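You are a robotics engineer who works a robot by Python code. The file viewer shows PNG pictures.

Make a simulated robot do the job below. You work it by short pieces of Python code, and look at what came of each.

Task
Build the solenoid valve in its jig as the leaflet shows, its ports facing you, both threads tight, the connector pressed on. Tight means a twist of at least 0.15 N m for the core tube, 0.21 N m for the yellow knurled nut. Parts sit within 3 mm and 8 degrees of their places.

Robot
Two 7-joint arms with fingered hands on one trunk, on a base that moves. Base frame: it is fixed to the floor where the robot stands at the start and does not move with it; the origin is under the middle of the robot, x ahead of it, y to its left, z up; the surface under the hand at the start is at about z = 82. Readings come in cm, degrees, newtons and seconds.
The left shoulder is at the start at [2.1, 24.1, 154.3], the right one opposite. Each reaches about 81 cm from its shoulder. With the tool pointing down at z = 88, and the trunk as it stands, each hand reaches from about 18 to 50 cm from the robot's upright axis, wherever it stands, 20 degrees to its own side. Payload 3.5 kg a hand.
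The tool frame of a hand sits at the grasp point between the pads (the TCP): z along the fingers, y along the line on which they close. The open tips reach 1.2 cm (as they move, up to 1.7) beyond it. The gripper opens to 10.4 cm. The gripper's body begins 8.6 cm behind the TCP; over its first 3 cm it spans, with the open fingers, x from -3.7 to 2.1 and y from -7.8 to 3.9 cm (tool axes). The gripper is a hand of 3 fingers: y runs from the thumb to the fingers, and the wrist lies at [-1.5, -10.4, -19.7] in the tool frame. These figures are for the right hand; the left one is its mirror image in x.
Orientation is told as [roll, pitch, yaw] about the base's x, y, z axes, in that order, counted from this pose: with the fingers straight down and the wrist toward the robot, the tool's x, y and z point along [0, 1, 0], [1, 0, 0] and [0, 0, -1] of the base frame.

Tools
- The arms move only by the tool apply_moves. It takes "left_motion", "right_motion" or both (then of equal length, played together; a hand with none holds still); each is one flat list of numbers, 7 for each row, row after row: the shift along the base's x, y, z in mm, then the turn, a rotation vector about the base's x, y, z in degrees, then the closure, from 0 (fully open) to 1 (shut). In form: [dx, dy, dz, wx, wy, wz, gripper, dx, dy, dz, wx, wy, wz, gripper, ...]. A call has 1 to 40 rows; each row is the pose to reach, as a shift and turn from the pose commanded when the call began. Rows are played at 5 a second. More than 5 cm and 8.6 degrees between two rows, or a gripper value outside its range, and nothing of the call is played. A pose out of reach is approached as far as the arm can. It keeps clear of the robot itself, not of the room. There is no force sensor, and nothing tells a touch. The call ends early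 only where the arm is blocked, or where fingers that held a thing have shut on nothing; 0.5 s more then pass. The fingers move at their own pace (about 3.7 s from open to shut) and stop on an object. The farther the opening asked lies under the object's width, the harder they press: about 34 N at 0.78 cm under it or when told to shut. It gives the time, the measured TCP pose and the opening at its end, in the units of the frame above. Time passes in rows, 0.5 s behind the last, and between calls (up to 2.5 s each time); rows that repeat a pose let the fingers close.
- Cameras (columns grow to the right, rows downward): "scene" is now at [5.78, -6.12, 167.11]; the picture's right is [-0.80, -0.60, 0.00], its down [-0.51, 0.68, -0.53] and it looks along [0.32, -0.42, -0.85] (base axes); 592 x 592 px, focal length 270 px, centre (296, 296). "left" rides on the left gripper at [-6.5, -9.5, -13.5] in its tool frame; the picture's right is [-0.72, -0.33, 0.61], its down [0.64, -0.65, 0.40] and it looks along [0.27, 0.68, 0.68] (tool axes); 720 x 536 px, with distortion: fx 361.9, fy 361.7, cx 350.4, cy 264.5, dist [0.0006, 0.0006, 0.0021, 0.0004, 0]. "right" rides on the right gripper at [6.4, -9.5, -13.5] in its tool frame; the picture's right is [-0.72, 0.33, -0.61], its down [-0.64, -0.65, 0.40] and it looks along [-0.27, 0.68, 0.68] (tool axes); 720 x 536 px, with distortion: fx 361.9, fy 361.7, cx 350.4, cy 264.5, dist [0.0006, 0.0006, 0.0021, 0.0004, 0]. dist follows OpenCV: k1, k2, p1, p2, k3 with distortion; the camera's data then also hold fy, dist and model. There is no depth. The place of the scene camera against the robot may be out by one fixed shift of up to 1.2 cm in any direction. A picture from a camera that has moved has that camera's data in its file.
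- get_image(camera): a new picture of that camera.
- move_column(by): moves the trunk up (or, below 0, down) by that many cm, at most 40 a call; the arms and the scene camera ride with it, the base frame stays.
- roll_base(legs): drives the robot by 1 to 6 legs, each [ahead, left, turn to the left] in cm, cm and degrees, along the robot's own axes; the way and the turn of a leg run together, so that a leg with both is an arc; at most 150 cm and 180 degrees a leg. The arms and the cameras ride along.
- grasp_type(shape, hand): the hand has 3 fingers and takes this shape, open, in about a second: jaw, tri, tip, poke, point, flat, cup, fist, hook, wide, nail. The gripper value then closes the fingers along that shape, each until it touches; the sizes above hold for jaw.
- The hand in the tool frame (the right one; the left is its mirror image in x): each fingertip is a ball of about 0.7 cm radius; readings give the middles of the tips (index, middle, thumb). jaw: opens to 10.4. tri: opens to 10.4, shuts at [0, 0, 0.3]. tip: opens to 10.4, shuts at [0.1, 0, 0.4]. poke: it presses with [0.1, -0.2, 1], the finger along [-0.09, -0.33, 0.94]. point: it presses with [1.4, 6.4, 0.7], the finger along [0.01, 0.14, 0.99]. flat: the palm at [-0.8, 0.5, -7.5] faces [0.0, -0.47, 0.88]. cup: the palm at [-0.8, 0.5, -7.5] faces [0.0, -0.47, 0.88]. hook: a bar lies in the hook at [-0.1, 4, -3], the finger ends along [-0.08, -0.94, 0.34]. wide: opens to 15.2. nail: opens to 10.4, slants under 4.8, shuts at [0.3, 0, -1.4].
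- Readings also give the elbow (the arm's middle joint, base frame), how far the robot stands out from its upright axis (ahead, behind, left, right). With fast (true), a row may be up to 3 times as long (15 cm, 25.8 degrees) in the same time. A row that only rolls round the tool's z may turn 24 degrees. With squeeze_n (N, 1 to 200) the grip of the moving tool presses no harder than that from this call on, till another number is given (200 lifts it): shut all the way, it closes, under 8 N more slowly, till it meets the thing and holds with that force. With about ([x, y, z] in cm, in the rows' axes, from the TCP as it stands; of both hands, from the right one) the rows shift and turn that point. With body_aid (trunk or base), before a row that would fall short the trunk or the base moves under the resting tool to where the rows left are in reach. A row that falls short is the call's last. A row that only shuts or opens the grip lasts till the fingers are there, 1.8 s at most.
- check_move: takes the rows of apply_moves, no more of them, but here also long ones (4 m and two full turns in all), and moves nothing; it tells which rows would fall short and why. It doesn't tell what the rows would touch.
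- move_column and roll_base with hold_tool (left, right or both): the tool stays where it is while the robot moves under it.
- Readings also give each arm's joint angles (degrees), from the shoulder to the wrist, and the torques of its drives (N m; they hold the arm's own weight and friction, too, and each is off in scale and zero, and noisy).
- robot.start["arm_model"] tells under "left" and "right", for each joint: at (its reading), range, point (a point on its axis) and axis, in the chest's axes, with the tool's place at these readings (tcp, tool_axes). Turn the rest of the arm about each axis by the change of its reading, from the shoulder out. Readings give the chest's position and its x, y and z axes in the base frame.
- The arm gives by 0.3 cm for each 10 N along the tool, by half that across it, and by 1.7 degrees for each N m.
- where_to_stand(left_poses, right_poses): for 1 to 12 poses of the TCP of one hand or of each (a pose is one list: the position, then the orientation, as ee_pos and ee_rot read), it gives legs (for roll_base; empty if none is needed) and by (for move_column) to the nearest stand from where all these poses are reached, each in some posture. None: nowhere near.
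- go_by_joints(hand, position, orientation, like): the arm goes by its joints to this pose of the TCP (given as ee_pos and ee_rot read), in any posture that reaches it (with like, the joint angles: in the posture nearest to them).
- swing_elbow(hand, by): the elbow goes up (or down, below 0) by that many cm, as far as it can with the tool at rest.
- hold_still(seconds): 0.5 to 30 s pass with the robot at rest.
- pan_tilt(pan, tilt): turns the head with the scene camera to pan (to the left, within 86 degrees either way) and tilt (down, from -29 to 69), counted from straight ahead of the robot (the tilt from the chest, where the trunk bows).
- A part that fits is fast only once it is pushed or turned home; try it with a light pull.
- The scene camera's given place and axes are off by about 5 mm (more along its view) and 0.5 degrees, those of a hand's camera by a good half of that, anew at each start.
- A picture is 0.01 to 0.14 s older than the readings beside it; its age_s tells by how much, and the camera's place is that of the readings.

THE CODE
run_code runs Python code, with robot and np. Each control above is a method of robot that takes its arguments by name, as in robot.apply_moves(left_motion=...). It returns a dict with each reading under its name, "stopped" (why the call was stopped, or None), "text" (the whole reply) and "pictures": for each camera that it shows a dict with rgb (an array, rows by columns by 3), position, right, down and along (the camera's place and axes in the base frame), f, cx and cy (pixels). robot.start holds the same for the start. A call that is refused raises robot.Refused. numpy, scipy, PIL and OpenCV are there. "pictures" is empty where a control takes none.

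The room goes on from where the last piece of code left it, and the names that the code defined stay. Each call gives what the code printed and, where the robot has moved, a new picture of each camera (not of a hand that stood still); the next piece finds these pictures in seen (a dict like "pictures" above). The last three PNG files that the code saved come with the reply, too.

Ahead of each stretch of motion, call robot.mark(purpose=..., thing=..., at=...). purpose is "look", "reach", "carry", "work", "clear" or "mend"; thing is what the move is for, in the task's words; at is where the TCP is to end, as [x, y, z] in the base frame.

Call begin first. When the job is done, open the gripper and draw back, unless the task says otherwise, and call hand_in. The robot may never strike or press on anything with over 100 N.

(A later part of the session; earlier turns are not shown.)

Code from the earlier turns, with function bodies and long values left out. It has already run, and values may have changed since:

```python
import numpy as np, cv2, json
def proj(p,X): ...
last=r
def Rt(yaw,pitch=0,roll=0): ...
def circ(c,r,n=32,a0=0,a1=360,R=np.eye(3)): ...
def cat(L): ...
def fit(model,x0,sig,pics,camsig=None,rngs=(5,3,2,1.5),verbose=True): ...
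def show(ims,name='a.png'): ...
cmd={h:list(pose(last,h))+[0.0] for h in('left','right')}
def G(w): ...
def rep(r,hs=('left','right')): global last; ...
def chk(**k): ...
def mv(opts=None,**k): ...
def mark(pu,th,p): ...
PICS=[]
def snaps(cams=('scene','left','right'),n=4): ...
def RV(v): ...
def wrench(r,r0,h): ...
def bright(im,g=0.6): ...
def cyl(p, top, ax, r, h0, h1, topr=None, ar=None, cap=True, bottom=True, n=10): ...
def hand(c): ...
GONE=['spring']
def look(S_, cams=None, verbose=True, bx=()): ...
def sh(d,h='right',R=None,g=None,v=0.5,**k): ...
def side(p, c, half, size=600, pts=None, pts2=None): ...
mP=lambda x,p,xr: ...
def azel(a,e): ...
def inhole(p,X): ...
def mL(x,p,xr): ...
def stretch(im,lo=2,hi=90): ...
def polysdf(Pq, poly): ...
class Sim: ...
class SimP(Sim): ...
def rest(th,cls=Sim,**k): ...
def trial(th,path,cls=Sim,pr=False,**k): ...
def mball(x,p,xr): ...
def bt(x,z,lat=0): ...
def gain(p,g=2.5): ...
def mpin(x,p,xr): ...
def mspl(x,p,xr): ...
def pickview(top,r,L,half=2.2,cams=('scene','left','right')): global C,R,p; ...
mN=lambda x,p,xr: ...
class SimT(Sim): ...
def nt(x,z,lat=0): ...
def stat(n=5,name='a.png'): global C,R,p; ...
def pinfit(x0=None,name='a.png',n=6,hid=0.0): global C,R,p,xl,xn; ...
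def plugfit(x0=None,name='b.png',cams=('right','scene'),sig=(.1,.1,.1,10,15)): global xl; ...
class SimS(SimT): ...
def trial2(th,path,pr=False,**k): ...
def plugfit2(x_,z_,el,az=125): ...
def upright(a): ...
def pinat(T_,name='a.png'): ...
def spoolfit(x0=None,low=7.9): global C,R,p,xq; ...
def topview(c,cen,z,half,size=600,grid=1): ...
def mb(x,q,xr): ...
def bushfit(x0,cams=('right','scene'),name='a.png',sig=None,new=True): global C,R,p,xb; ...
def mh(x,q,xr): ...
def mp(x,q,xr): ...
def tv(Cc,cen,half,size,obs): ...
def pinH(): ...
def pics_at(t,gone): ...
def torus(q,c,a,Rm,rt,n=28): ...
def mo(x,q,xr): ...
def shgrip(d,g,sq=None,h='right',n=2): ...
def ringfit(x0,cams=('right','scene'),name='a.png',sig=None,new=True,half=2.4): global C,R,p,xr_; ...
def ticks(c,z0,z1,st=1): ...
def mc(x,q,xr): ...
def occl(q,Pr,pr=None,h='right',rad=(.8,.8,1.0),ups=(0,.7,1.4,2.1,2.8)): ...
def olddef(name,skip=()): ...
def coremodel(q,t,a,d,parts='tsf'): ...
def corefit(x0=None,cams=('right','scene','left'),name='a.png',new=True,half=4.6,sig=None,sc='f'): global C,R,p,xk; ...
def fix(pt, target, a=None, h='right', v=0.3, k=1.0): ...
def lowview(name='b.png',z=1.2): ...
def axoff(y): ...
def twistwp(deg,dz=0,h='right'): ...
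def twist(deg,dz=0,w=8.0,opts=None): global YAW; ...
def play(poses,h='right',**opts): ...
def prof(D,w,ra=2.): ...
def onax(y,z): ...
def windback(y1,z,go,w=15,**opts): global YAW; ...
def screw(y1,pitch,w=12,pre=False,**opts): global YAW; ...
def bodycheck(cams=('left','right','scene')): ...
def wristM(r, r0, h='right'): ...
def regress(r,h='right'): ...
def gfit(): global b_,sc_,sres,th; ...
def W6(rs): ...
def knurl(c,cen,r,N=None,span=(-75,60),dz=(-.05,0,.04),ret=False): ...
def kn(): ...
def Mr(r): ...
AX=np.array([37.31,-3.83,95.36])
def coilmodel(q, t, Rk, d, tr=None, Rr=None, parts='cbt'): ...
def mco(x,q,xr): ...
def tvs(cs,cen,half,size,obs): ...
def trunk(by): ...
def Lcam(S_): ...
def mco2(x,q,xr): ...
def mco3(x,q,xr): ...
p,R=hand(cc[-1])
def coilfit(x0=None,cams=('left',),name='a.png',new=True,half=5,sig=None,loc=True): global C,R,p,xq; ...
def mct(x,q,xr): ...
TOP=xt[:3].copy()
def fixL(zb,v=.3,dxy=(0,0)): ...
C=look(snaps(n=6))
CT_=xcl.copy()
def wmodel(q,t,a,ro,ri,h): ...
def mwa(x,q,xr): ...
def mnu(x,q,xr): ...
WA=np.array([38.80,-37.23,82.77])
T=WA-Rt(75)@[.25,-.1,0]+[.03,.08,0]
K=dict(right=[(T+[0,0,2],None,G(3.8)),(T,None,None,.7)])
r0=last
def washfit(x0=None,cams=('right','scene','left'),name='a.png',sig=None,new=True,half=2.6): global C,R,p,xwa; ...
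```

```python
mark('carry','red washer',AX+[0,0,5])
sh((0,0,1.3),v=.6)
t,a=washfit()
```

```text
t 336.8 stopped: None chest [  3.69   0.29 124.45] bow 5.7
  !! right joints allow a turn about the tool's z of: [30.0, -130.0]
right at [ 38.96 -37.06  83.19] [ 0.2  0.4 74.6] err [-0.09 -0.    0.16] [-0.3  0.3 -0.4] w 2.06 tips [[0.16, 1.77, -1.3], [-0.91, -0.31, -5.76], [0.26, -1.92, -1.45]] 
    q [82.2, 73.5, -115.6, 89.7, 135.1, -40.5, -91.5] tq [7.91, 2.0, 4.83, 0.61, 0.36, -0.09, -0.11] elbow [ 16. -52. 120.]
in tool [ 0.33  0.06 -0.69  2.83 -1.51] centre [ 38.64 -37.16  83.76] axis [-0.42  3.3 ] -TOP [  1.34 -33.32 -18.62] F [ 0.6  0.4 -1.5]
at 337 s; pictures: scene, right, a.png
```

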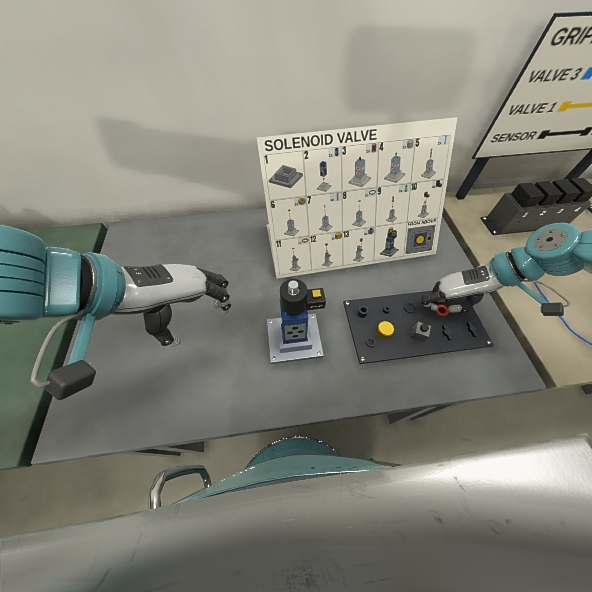

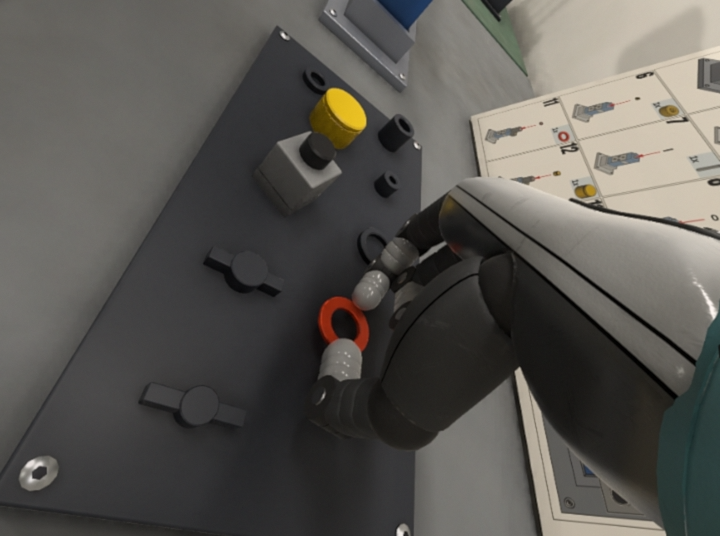

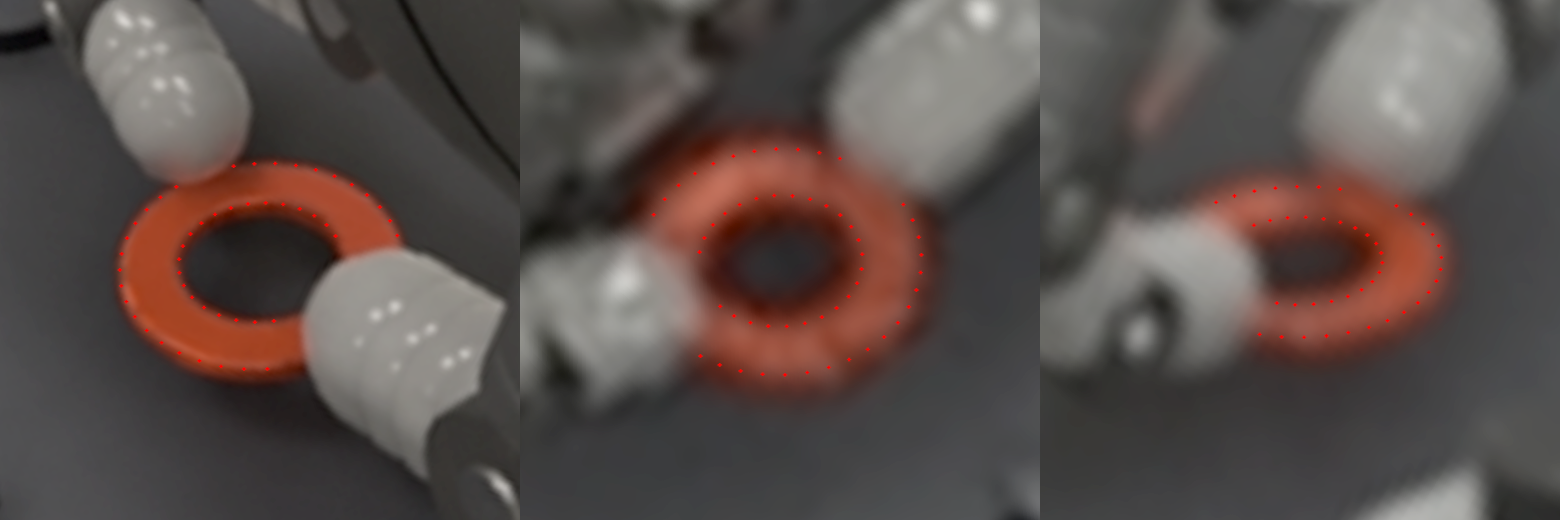

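```python
Rw=Rt(45)@RV([-2.5,1.2,0])
T=TOP-Rw@xwa[:3]+[.12,.06,-.05]
P=cmd['right'][0]
K=dict(right=[(P+[0,.5,6],Rt(72),None),((38,-18,103),Rt(54),None),(T+[0,0,2.8],Rw,None),(T+[0,0,.75],None,None,.8)],v=3.0);chk(**K);mv(**K);r0=last
t,a=washfit()
```

```text
20 rows: every row is in reach
right fingertips at the last pose, as now bent (base frame): [[25.5, -38.2, 103.9], [23.8, -40.1, 108.2], [22.1, -39.5, 104.0]]
t 341.3 stopped: None chest [  3.58   0.26 124.5 ] bow 5.6
  !! right joints allow a turn about the tool's z of: [110.0, -30.0]
right at [ 37.33  -4.07 102.46] [ 1.5 -2.4 44.6] err [-0.3  -0.04  0.07] [ 0.1  0.3 -0.4] w 2.07 tips [[0.19, 1.78, -1.36], [-0.91, -0.31, -5.76], [0.24, -2.1, -1.36]] 
    q [105.5, 39.4, -106.2, 135.6, 52.5, -55.1, 66.5] tq [9.54, -1.57, 5.35, 0.31, -0.41, 0.29, -0.07] elbow [ 31. -40. 128.]
in tool [ 0.33 -0.06 -0.69 -0.26 -1.08] centre [ 37.04  -3.85 103.15] axis [-1.49 -2.14] -TOP [-0.27 -0.    0.76] F [0. 0. 0.]
at 341 s; pictures: scene, right, a.png
```

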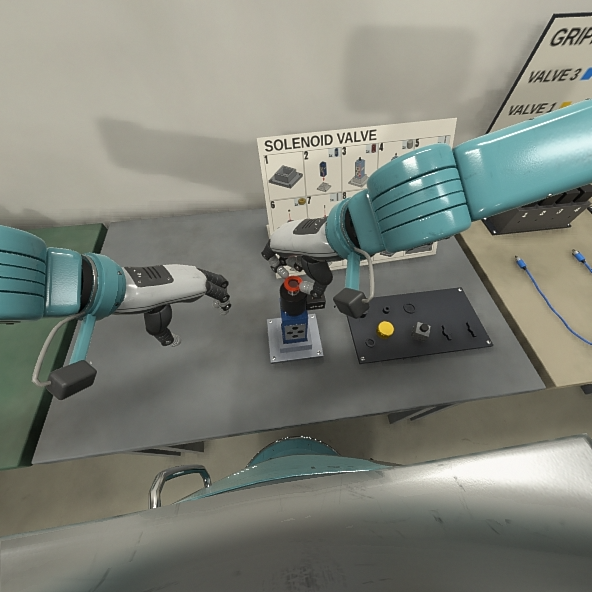

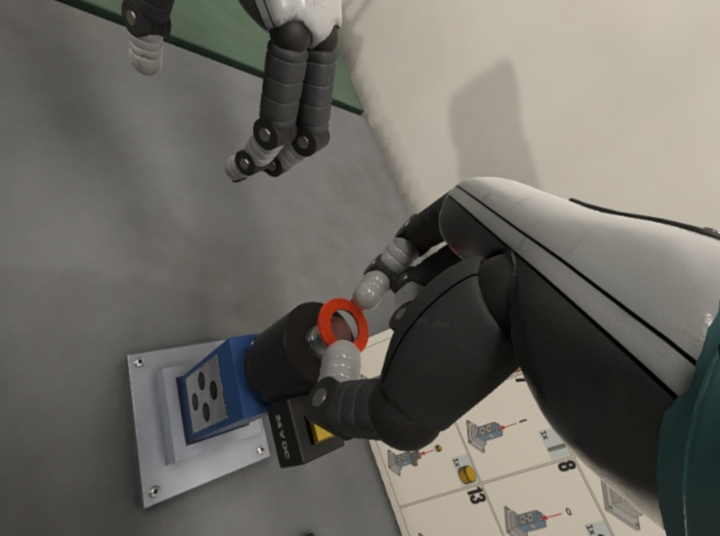

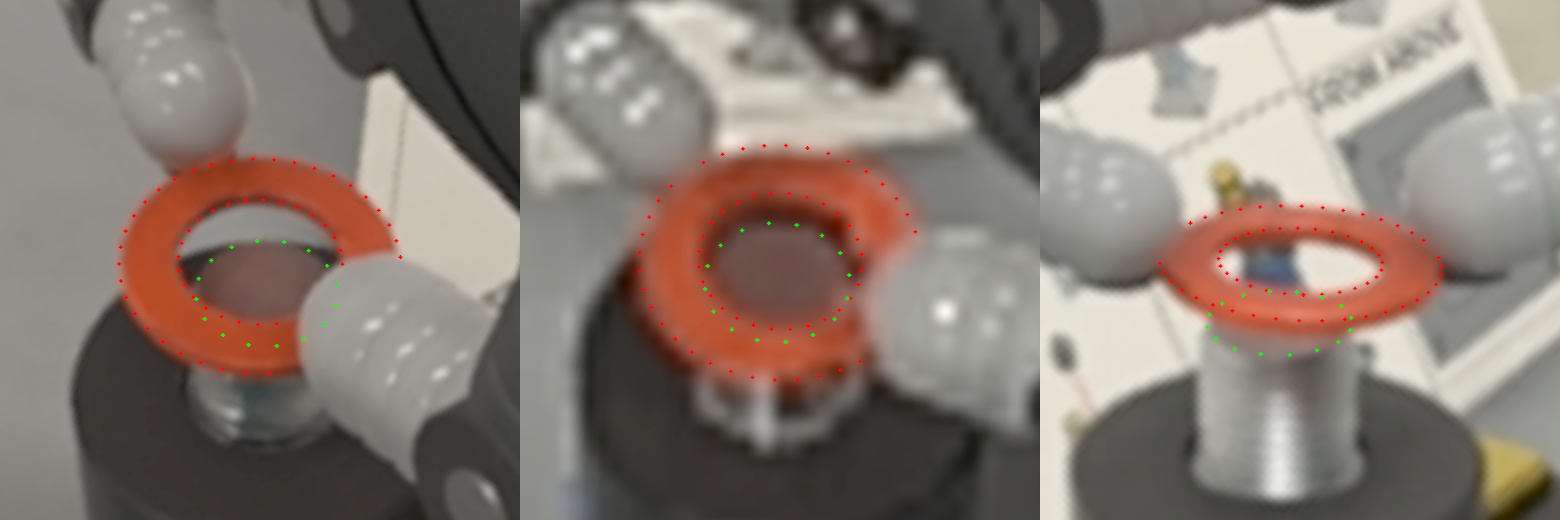

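```python
fix(t,TOP+[-.02,0,.33],a)
t,a=washfit()
```

```text
t 342.5 stopped: None chest [  3.58   0.26 124.5 ] bow 5.6
  !! right joints allow a turn about the tool's z of: [110.0, -220.0]
right at [ 37.89  -4.03 101.92] [ 0.9  0.1 44.7] err [ 0.03  0.02 -0.03] [ 0.1  0.1 -0.3] w 2.07 tips [[0.19, 1.78, -1.36], [-0.91, -0.31, -5.76], [0.24, -2.1, -1.36]] 
    q [106.0, 37.7, -106.7, 133.4, 55.6, -55.6, 64.5] tq [9.71, -1.46, 5.36, -0.06, -0.36, 0.49, -0.11] elbow [ 31. -40. 128.]
in tool [ 0.35 -0.08 -0.69 -0.71 -1.15] centre [ 37.4   -3.89 102.68] axis [-0.56 -0.26] -TOP [ 0.09 -0.04  0.29] F [-0.3 -1.   0.8]
at 343 s; pictures: scene, right, a.png
```

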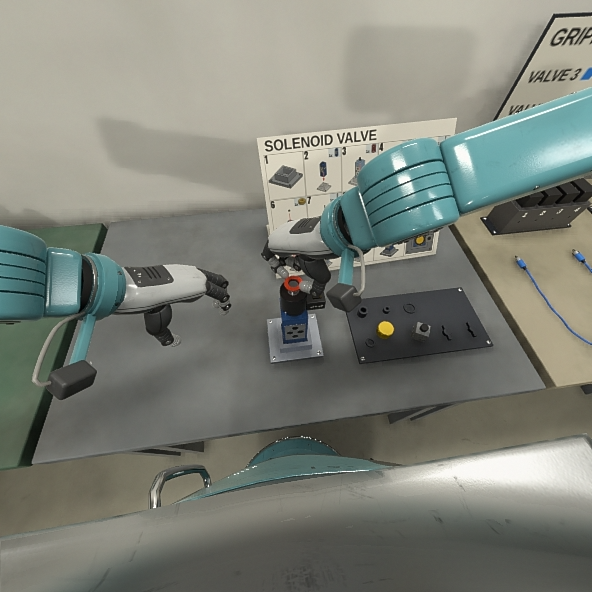

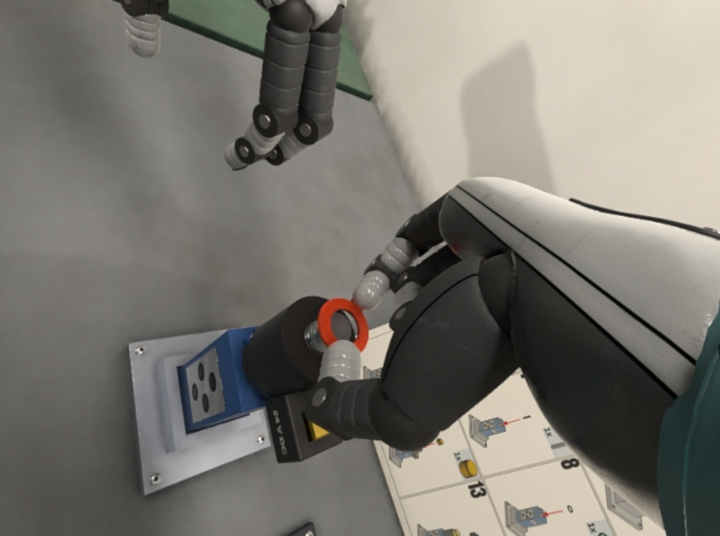

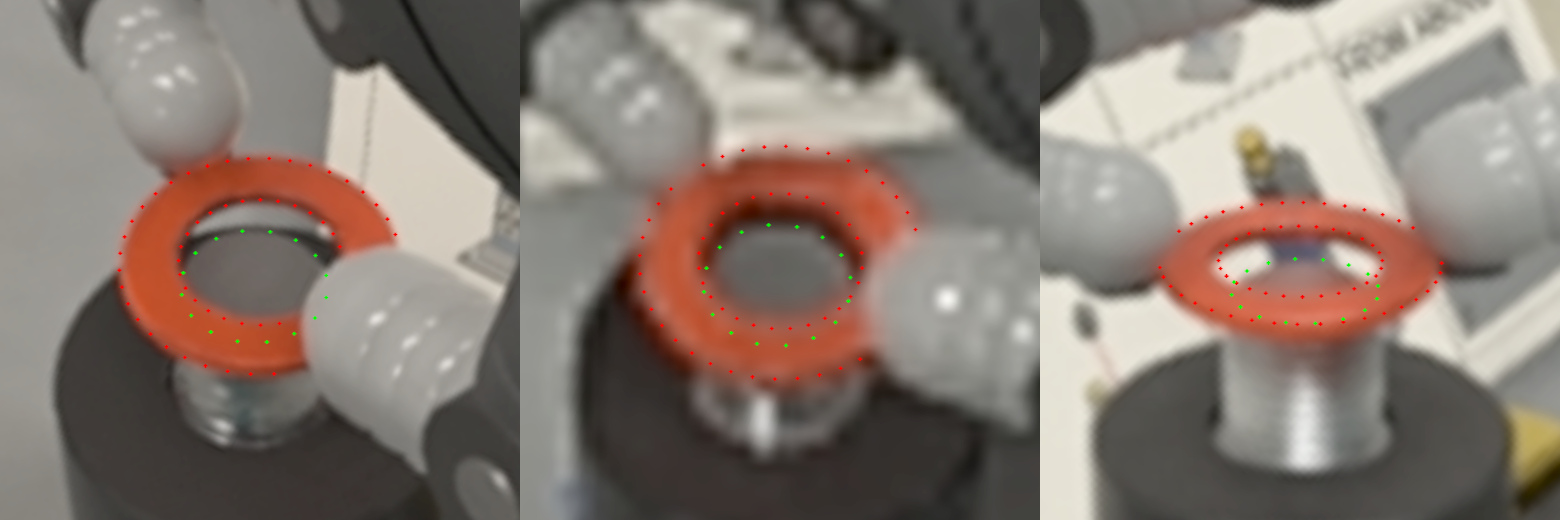

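```python
sh((-.07,.04,-.04),v=.1)
t,a=washfit()
```

```text
t 343.1 stopped: None chest [  3.58   0.26 124.5 ] bow 5.6
  !! right joints allow a turn about the tool's z of: [110.0, -220.0]
right at [ 37.67  -4.06 102.06] [ 1.   0.  44.7] err [-0.11 -0.05  0.15] [ 0.2  0.1 -0.3] w 2.07 tips [[0.19, 1.78, -1.36], [-0.91, -0.31, -5.76], [0.24, -2.1, -1.36]] 
    q [106.0, 37.9, -106.7, 133.5, 55.6, -55.5, 64.4] tq [10.19, -0.68, 5.36, 0.16, -0.35, 0.48, -0.17] elbow [ 31. -40. 128.]
in tool [ 0.34 -0.03 -0.69  0.49 -1.25] centre [ 37.4   -3.95 102.67] axis [0.2 0.6] -TOP [ 0.09 -0.1   0.28] F [ 0.3  0.2 -1.1]
at 343 s; pictures: scene, a.png
```

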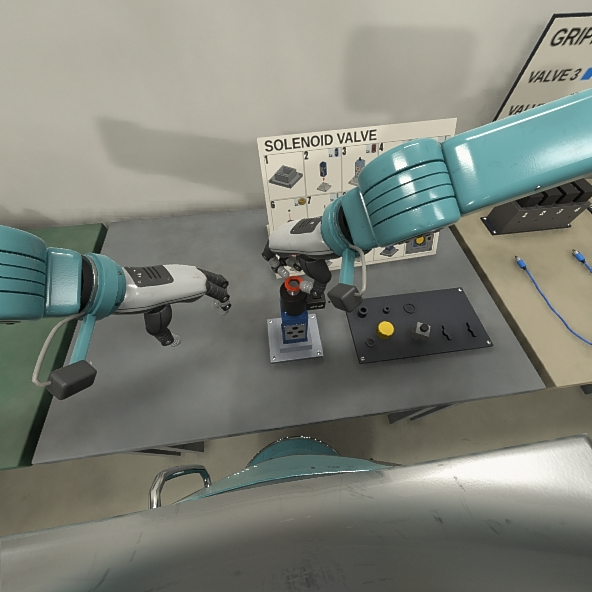

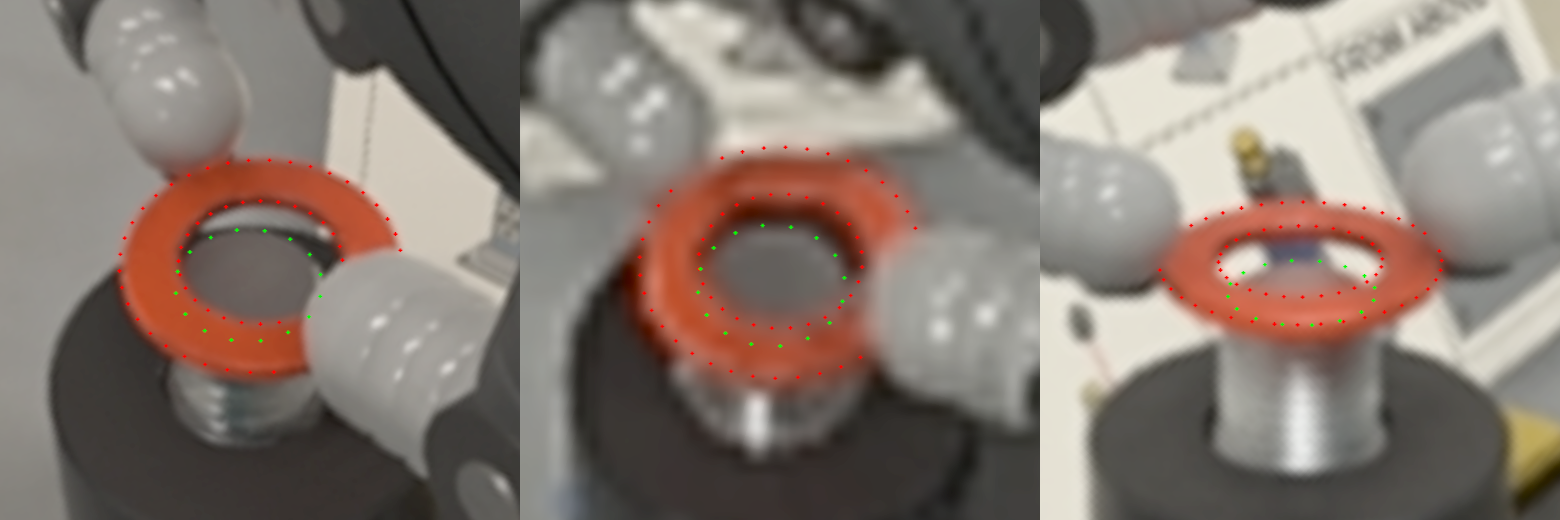

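```python
Cj=pics_at(325.4,GONE[:])
def mloc(x,q,xr):
    up=np.array([0,0,1.]);e=q['position']-xr[:3];a0=np.degrees(np.arctan2(e[1],e[0]))
    return cat([cyl(q,x[:3],up,x[3],.1,2.6,cap=False,bottom=False,n=14),circ(x[:3],x[4],40,a0-125,a0+125),cyl(q,[x[5],x[6],TOP[2]],up,.76,.55,1.5,cap=False,bottom=False,n=8)])
XL,_=fit(mloc,[*CT_[:3],2.16,2.14,*TOP[:2]],[.1]*7,[Cj[k] for k in Cj],rngs=(2,1.5,1))
look0=look
def look(S_,cams=None,verbose=True,bx=()):
    out=look0(S_,cams,verbose,bx)
    for k,q in out.items():
        u=proj(q,XL[:3])
        if not(40<u[0]<q['rgb'].shape[1]-40 and 40<u[1]<q['rgb'].shape[0]-40): continue
        if k=='right': q['mask']=S_[k]['mask']
        _,c=fit(lambda x,pp,xr:cat([mloc(XL,q,XL)]),[],[],[q],[(.025,.08)],rngs=(2,1.5,1),verbose=verbose);c[0].pop('mask',None);out[k]=c[0]
    return out
C=look(PICS[-1]);p,R=hand(C['right']);t,a=washfit(new=False)
show([bright(side(C[k],TOP-[0,0,1],3,520,mloc(XL,C[k],XL)[0]),.7) for k in ('right','scene','left')],'b.png')
```

```text
x [37.352, -3.847, 100.772, 2.163, 2.187, 37.337, -3.786] sd [0.006, 0.008, 0.008, 0.006, 0.008, 0.021, 0.021]
  cam 0 [-0.  0. -0.  0.  0.  0.] inl 76/84 rms 0.26
  cam 1 [-0. -0.  0. -0.  0. -0.] inl 62/84 rms 0.22
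  cam 2 [ 0. -0.  0. -0. -0. -0.] inl 73/84 rms 0.21
  cam 0 [-0.   -0.03 -0.    0.02 -0.01  0.02] inl 354/443 rms 0.24
  cam 0 [ 0.05 -0.01 -0.07 -0.09 -0.06 -0.  ] inl 359/463 rms 0.22
  cam 0 [-0.09  0.05 -0.05 -0.02  0.09  0.  ] inl 221/359 rms 0.17
  cam 0 [ 0.    0.    0.    0.02 -0.02  0.02] inl 65/84 rms 0.28
  cam 0 [-0.   -0.    0.   -0.01 -0.01 -0.01] inl 59/84 rms 0.20
  cam 0 [ 0.   -0.   -0.   -0.01 -0.01 -0.01] inl 42/84 rms 0.28
in tool [ 0.33 -0.03 -0.7   0.6  -1.05] centre [ 37.41  -3.95 102.68] axis [0.41 0.54] -TOP [ 0.1  -0.1   0.29] F [ 0.3  0.2 -1.1]
at 343 s; pictures: a.png, b.png
```

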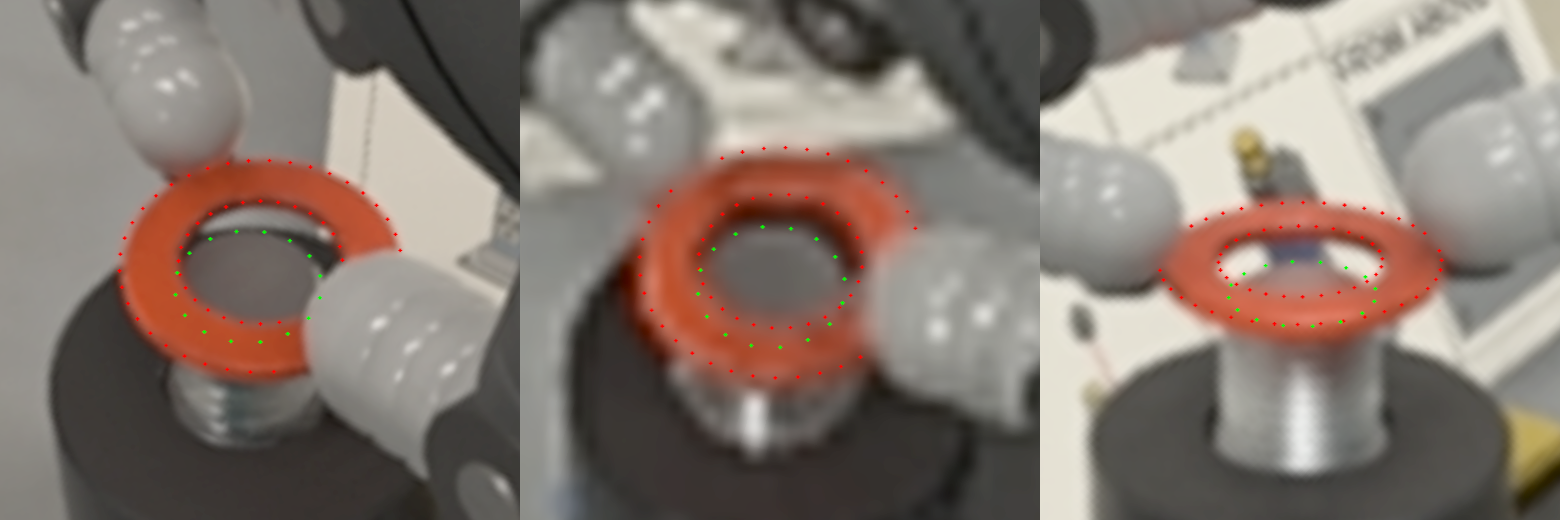

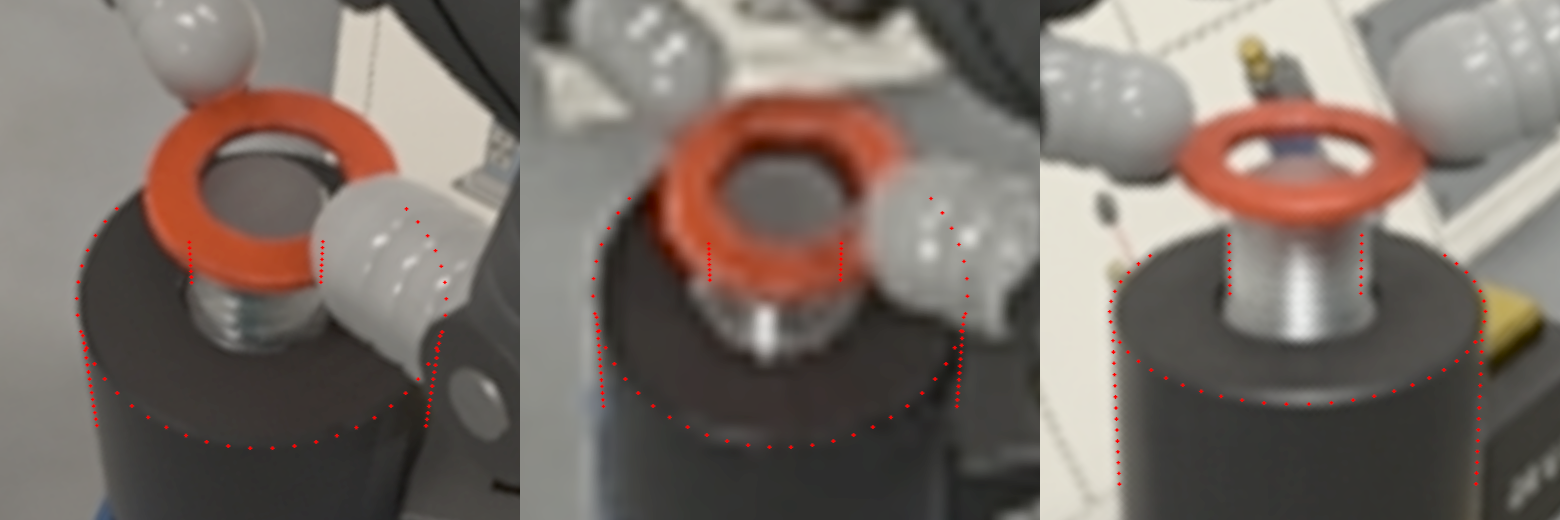

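```python
TOP[:2]=[37.32,-3.85];XL[5:7]=TOP[:2]
sh((-.06,.08,0),v=.1)
t,a=washfit()
```

```text
t 343.8 stopped: None chest [  3.58   0.26 124.5 ] bow 5.6
  !! right joints allow a turn about the tool's z of: [110.0, -220.0]
right at [ 37.68  -4.   102.08] [ 1.   0.  44.7] err [-0.05 -0.07  0.17] [ 0.2  0.1 -0.3] w 2.07 tips [[0.19, 1.78, -1.36], [-0.91, -0.31, -5.76], [0.24, -2.1, -1.36]] 
    q [106.0, 37.7, -106.6, 133.7, 55.5, -55.7, 64.7] tq [9.86, -1.49, 5.58, -0.1, -0.31, 0.35, -0.08] elbow [ 31. -40. 128.]
in tool [ 0.33 -0.02 -0.7   0.59 -1.09] centre [ 37.32  -3.85 102.68] axis [0.39 0.58] -TOP [-0.   -0.    0.29] F [-0.1 -0.2  0.2]
at 344 s; pictures: scene, a.png
```

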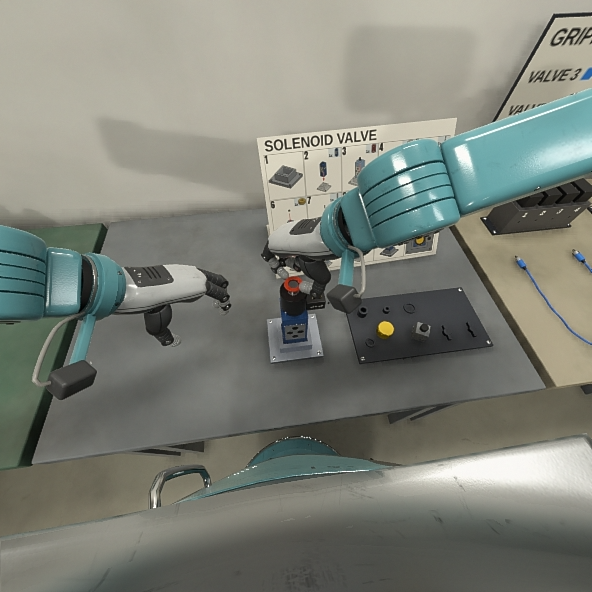

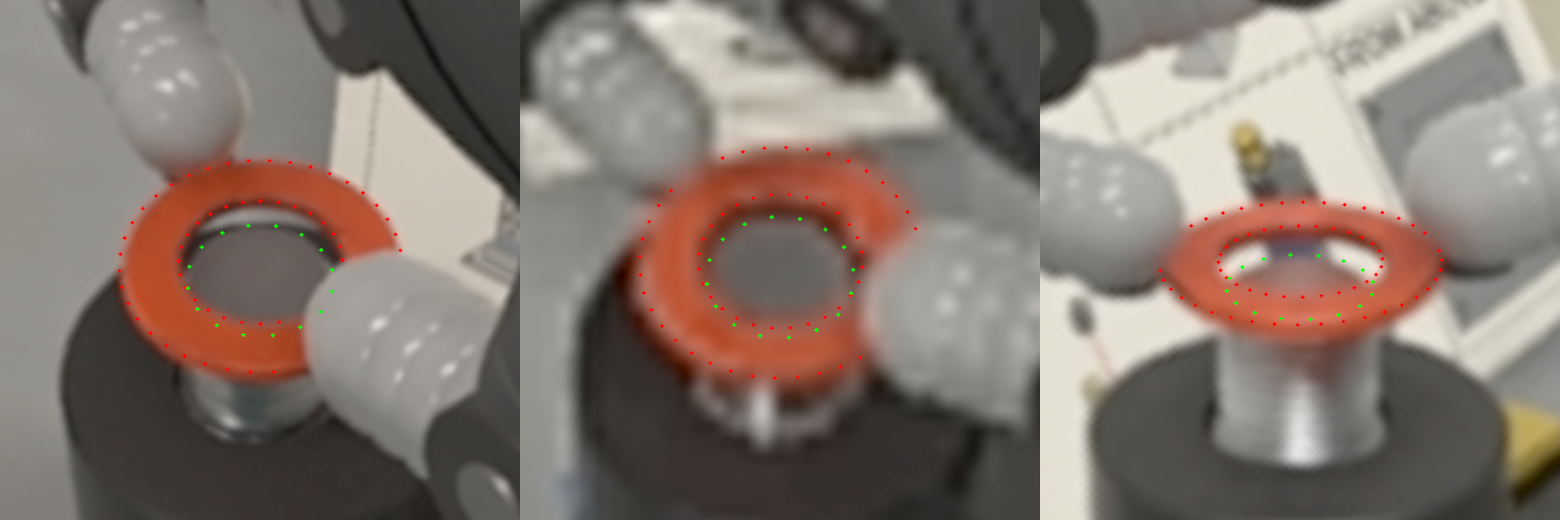

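```python
sh((0,0,-.5),v=.12)
t,a=washfit()
```

```text
t 345.4 stopped: None chest [  3.58   0.24 124.5 ] bow 5.6
  !! right joints allow a turn about the tool's z of: [110.0, -220.0]
right at [ 37.65  -3.89 101.63] [ 1.   0.  44.7] err [-0.08  0.04  0.22] [ 0.2  0.1 -0.3] w 2.08 tips [[0.15, 1.66, -1.43], [-0.91, -0.31, -5.76], [0.24, -2.1, -1.36]] 
    q [105.2, 37.4, -106.8, 133.6, 54.4, -55.8, 65.2] tq [8.95, -1.14, 4.66, 0.06, -0.12, 0.54, -0.12] elbow [ 31. -40. 128.]
in tool [  0.39  -0.13  -0.76  -4.81 -12.63] centre [ 37.15  -3.78 102.35] axis [-11.5   4.9] -TOP [-0.17  0.07 -0.04] F [ 0.2 -1.5  2.9]
at 345 s; pictures: scene, right, a.png
```

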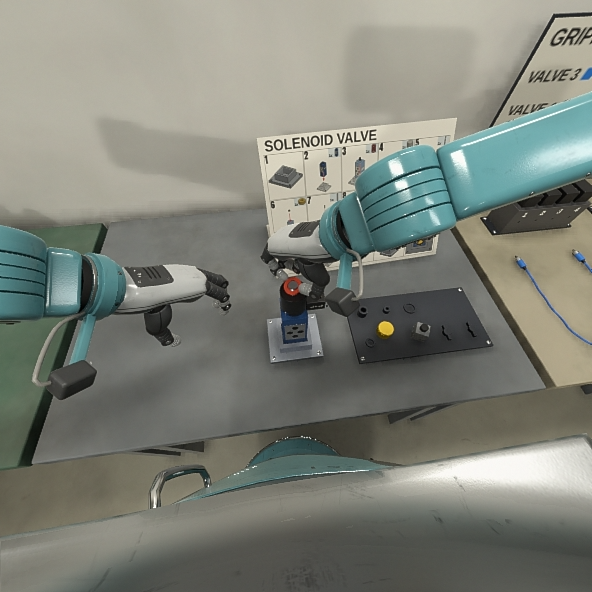

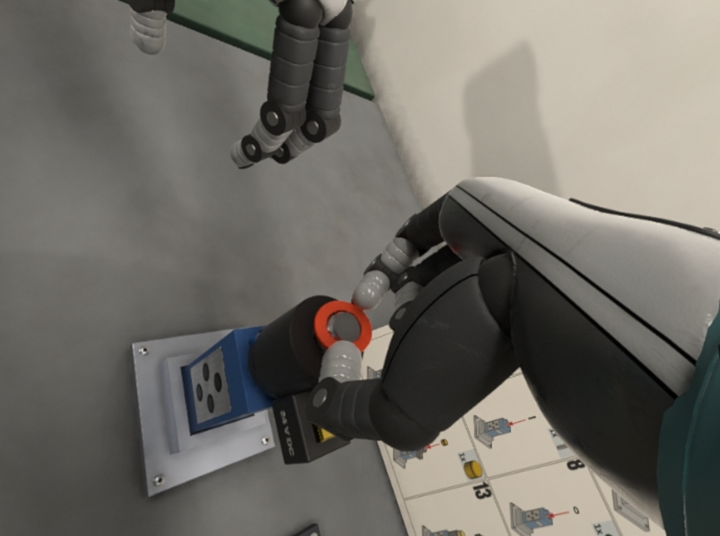

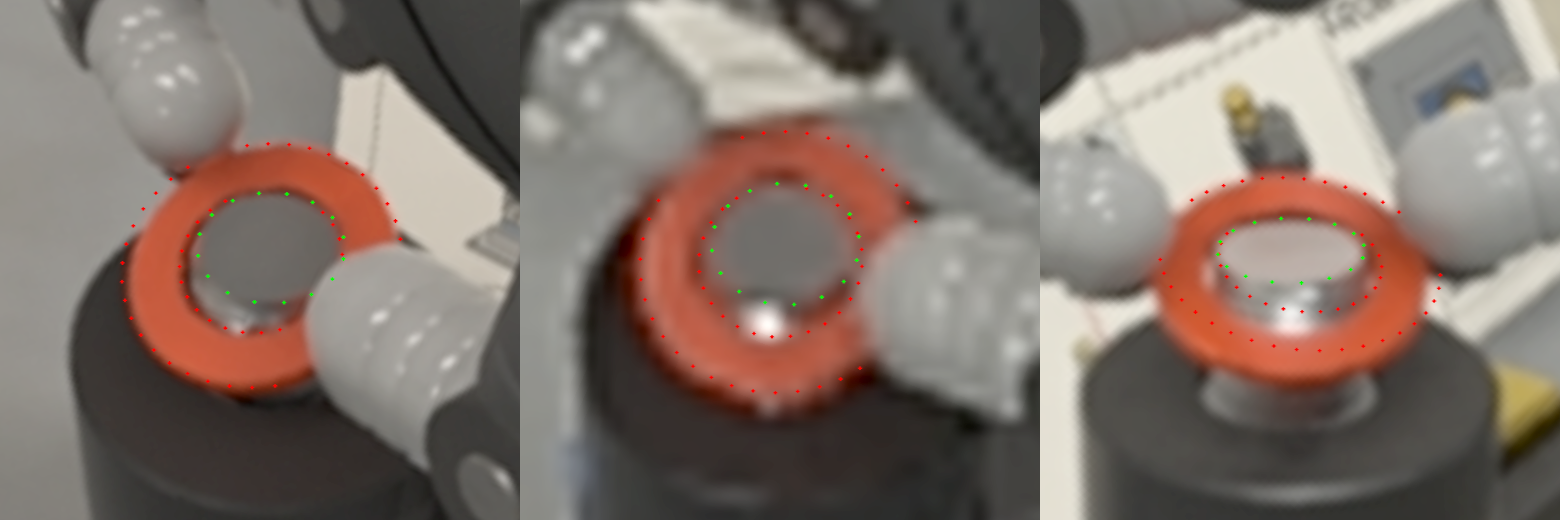

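```python
t,a=washfit([.33,-.03,-.72,0,-17],new=False,sig=[.1,.1,.1,5,8])
show([bright(side(C[k],TOP,1.7,520),.7) for k in ('right','scene','left')],'b.png');print(p-TOP)
```

```text
in tool [  0.33  -0.03  -0.6    0.65 -19.57] centre [ 37.26  -3.75 102.19] axis [-12.38  13.47] -TOP [-0.06  0.1  -0.2 ] F [ 0.2 -1.5  2.9]
[ 0.19 -0.11 -0.81]
at 345 s; pictures: a.png, b.png
```

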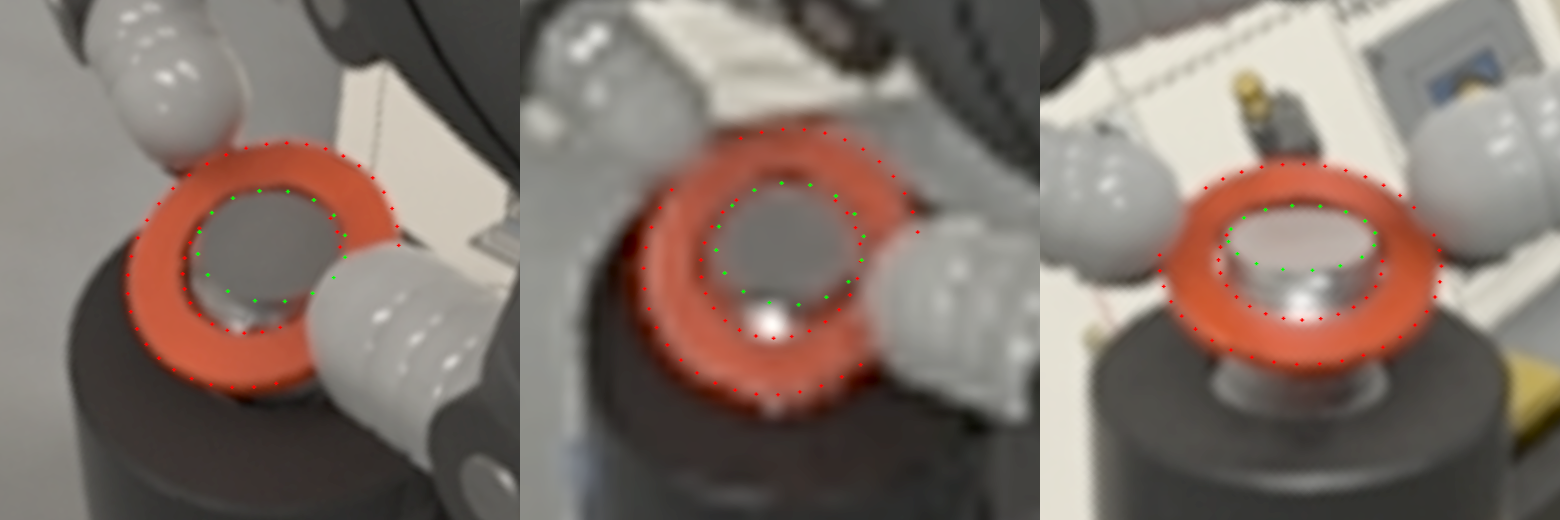

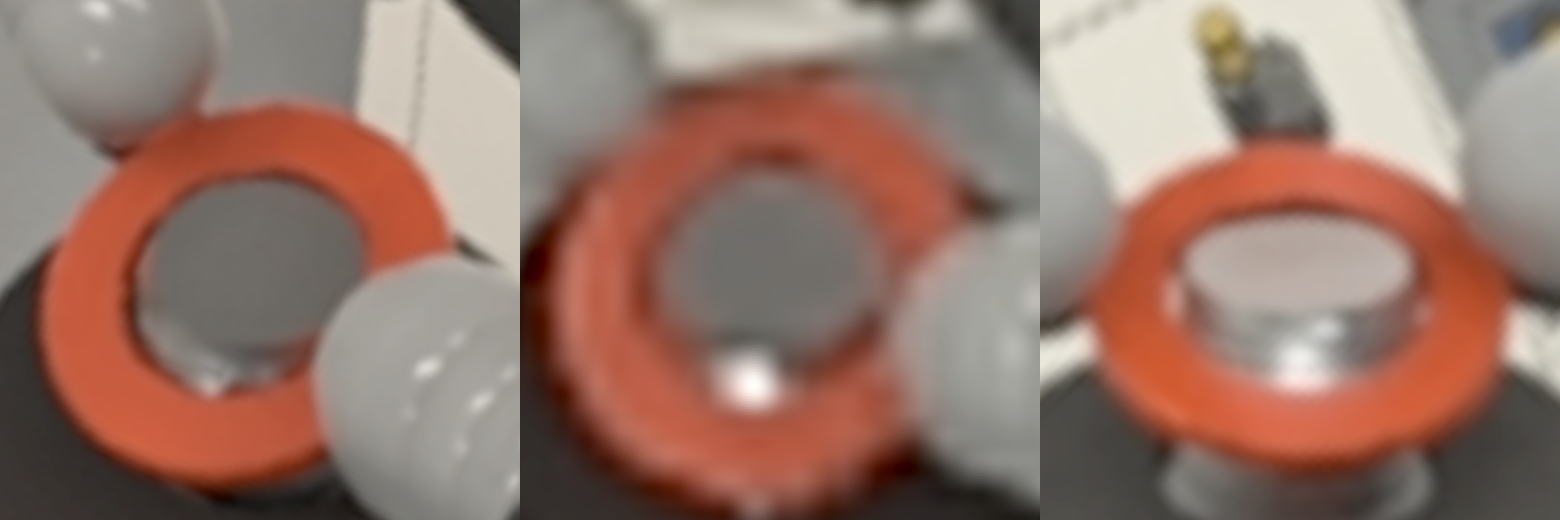

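```python
sh((.07,-.10,0),v=.1)
t,a=washfit([.33,-.03,-.68,0,-12],sig=[.1,.1,.1,5,12])
show([bright(side(C[k],TOP,1.7,520),.7) for k in ('right','scene','left')],'b.png');print(p-TOP)
```

```text
t 346.2 stopped: None chest [  3.58   0.27 124.5 ] bow 5.6
  !! right joints allow a turn about the tool's z of: [110.0, -220.0]
right at [ 37.56  -3.93 101.45] [ 1.   0.  44.7] err [-0.23  0.1   0.04] [ 0.2  0.1 -0.3] w 2.08 tips [[0.15, 1.66, -1.43], [-0.91, -0.31, -5.76], [0.24, -2.1, -1.36]] 
    q [105.1, 37.7, -106.9, 133.5, 54.3, -55.6, 64.9] tq [9.8, -0.5, 5.09, -0.13, -0.41, 0.19, -0.16] elbow [ 31. -40. 128.]
in tool [  0.34  -0.03  -0.6    0.01 -16.63] centre [ 37.31  -3.84 102.07] axis [-10.85  11.05] -TOP [-0.01  0.01 -0.32] F [-0.5  0.8  0. ]
[ 0.24 -0.2  -0.93]
at 346 s; pictures: scene, a.png, b.png
```

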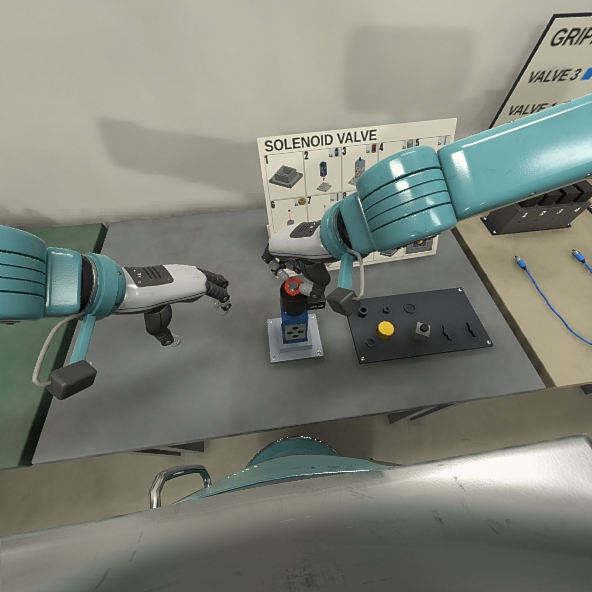

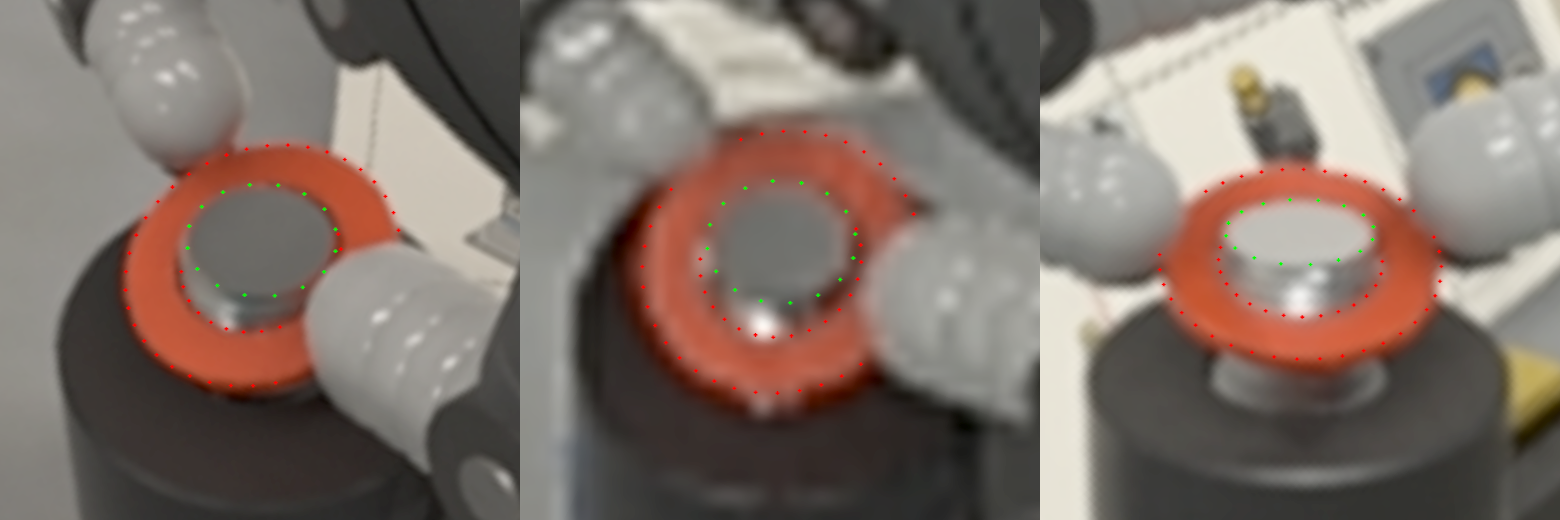

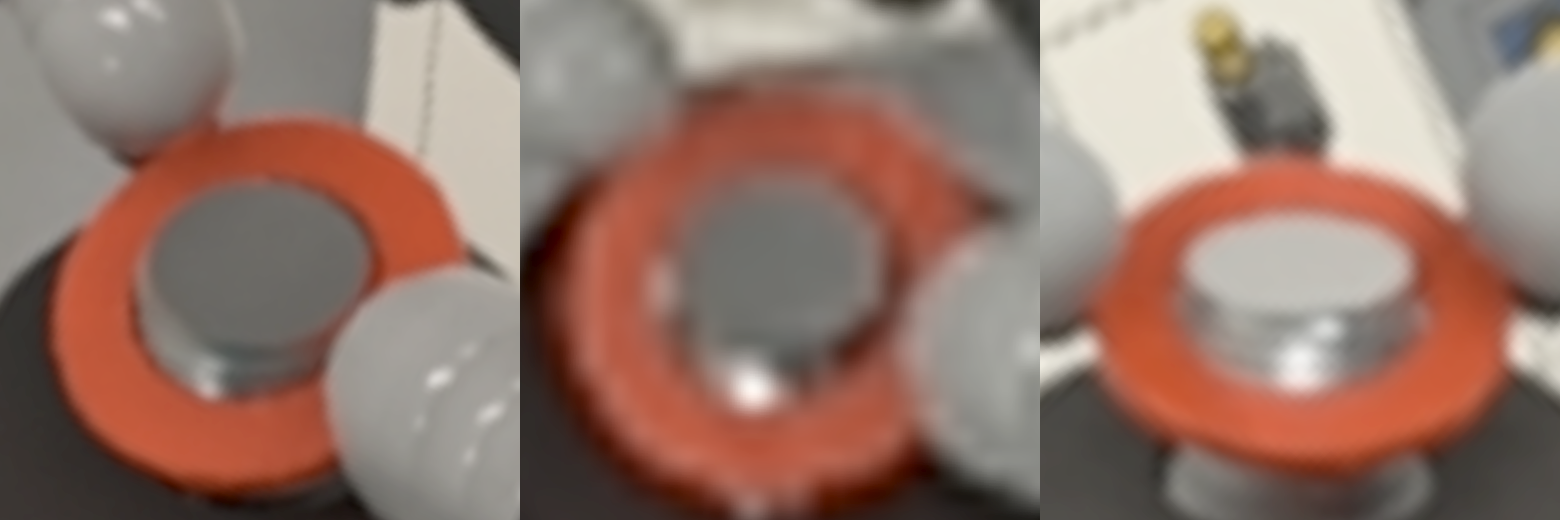

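```python
sh((.03,-.04,-.95),v=.2)
t,a=washfit([.33,-.03,-.65,0,-6],sig=[.1,.1,.1,5,12])
```

```text
t 348.1 stopped: None chest [  3.59   0.28 124.5 ] bow 5.6
  !! right joints allow a turn about the tool's z of: [110.0, -30.0]
right at [ 37.76  -4.07 100.6 ] [ 1.   0.  44.7] err [-0.07 -0.    0.14] [ 0.2  0.1 -0.3] w 2.07 tips [[0.15, 1.66, -1.43], [-0.91, -0.31, -5.76], [0.24, -2.1, -1.36]] 
    q [103.5, 37.7, -107.5, 133.2, 52.3, -55.4, 65.2] tq [9.89, -0.73, 5.14, 0.09, -0.28, -0.01, -0.12] elbow [ 31. -40. 127.]
in tool [ 0.39 -0.03 -0.67 -0.74 -7.83] centre [ 37.34  -3.87 101.2 ] axis [-5.29  4.38] -TOP [ 0.02 -0.02 -1.19] F [ 0.3  2.  -0.6]
at 348 s; pictures: scene, right, a.png
```

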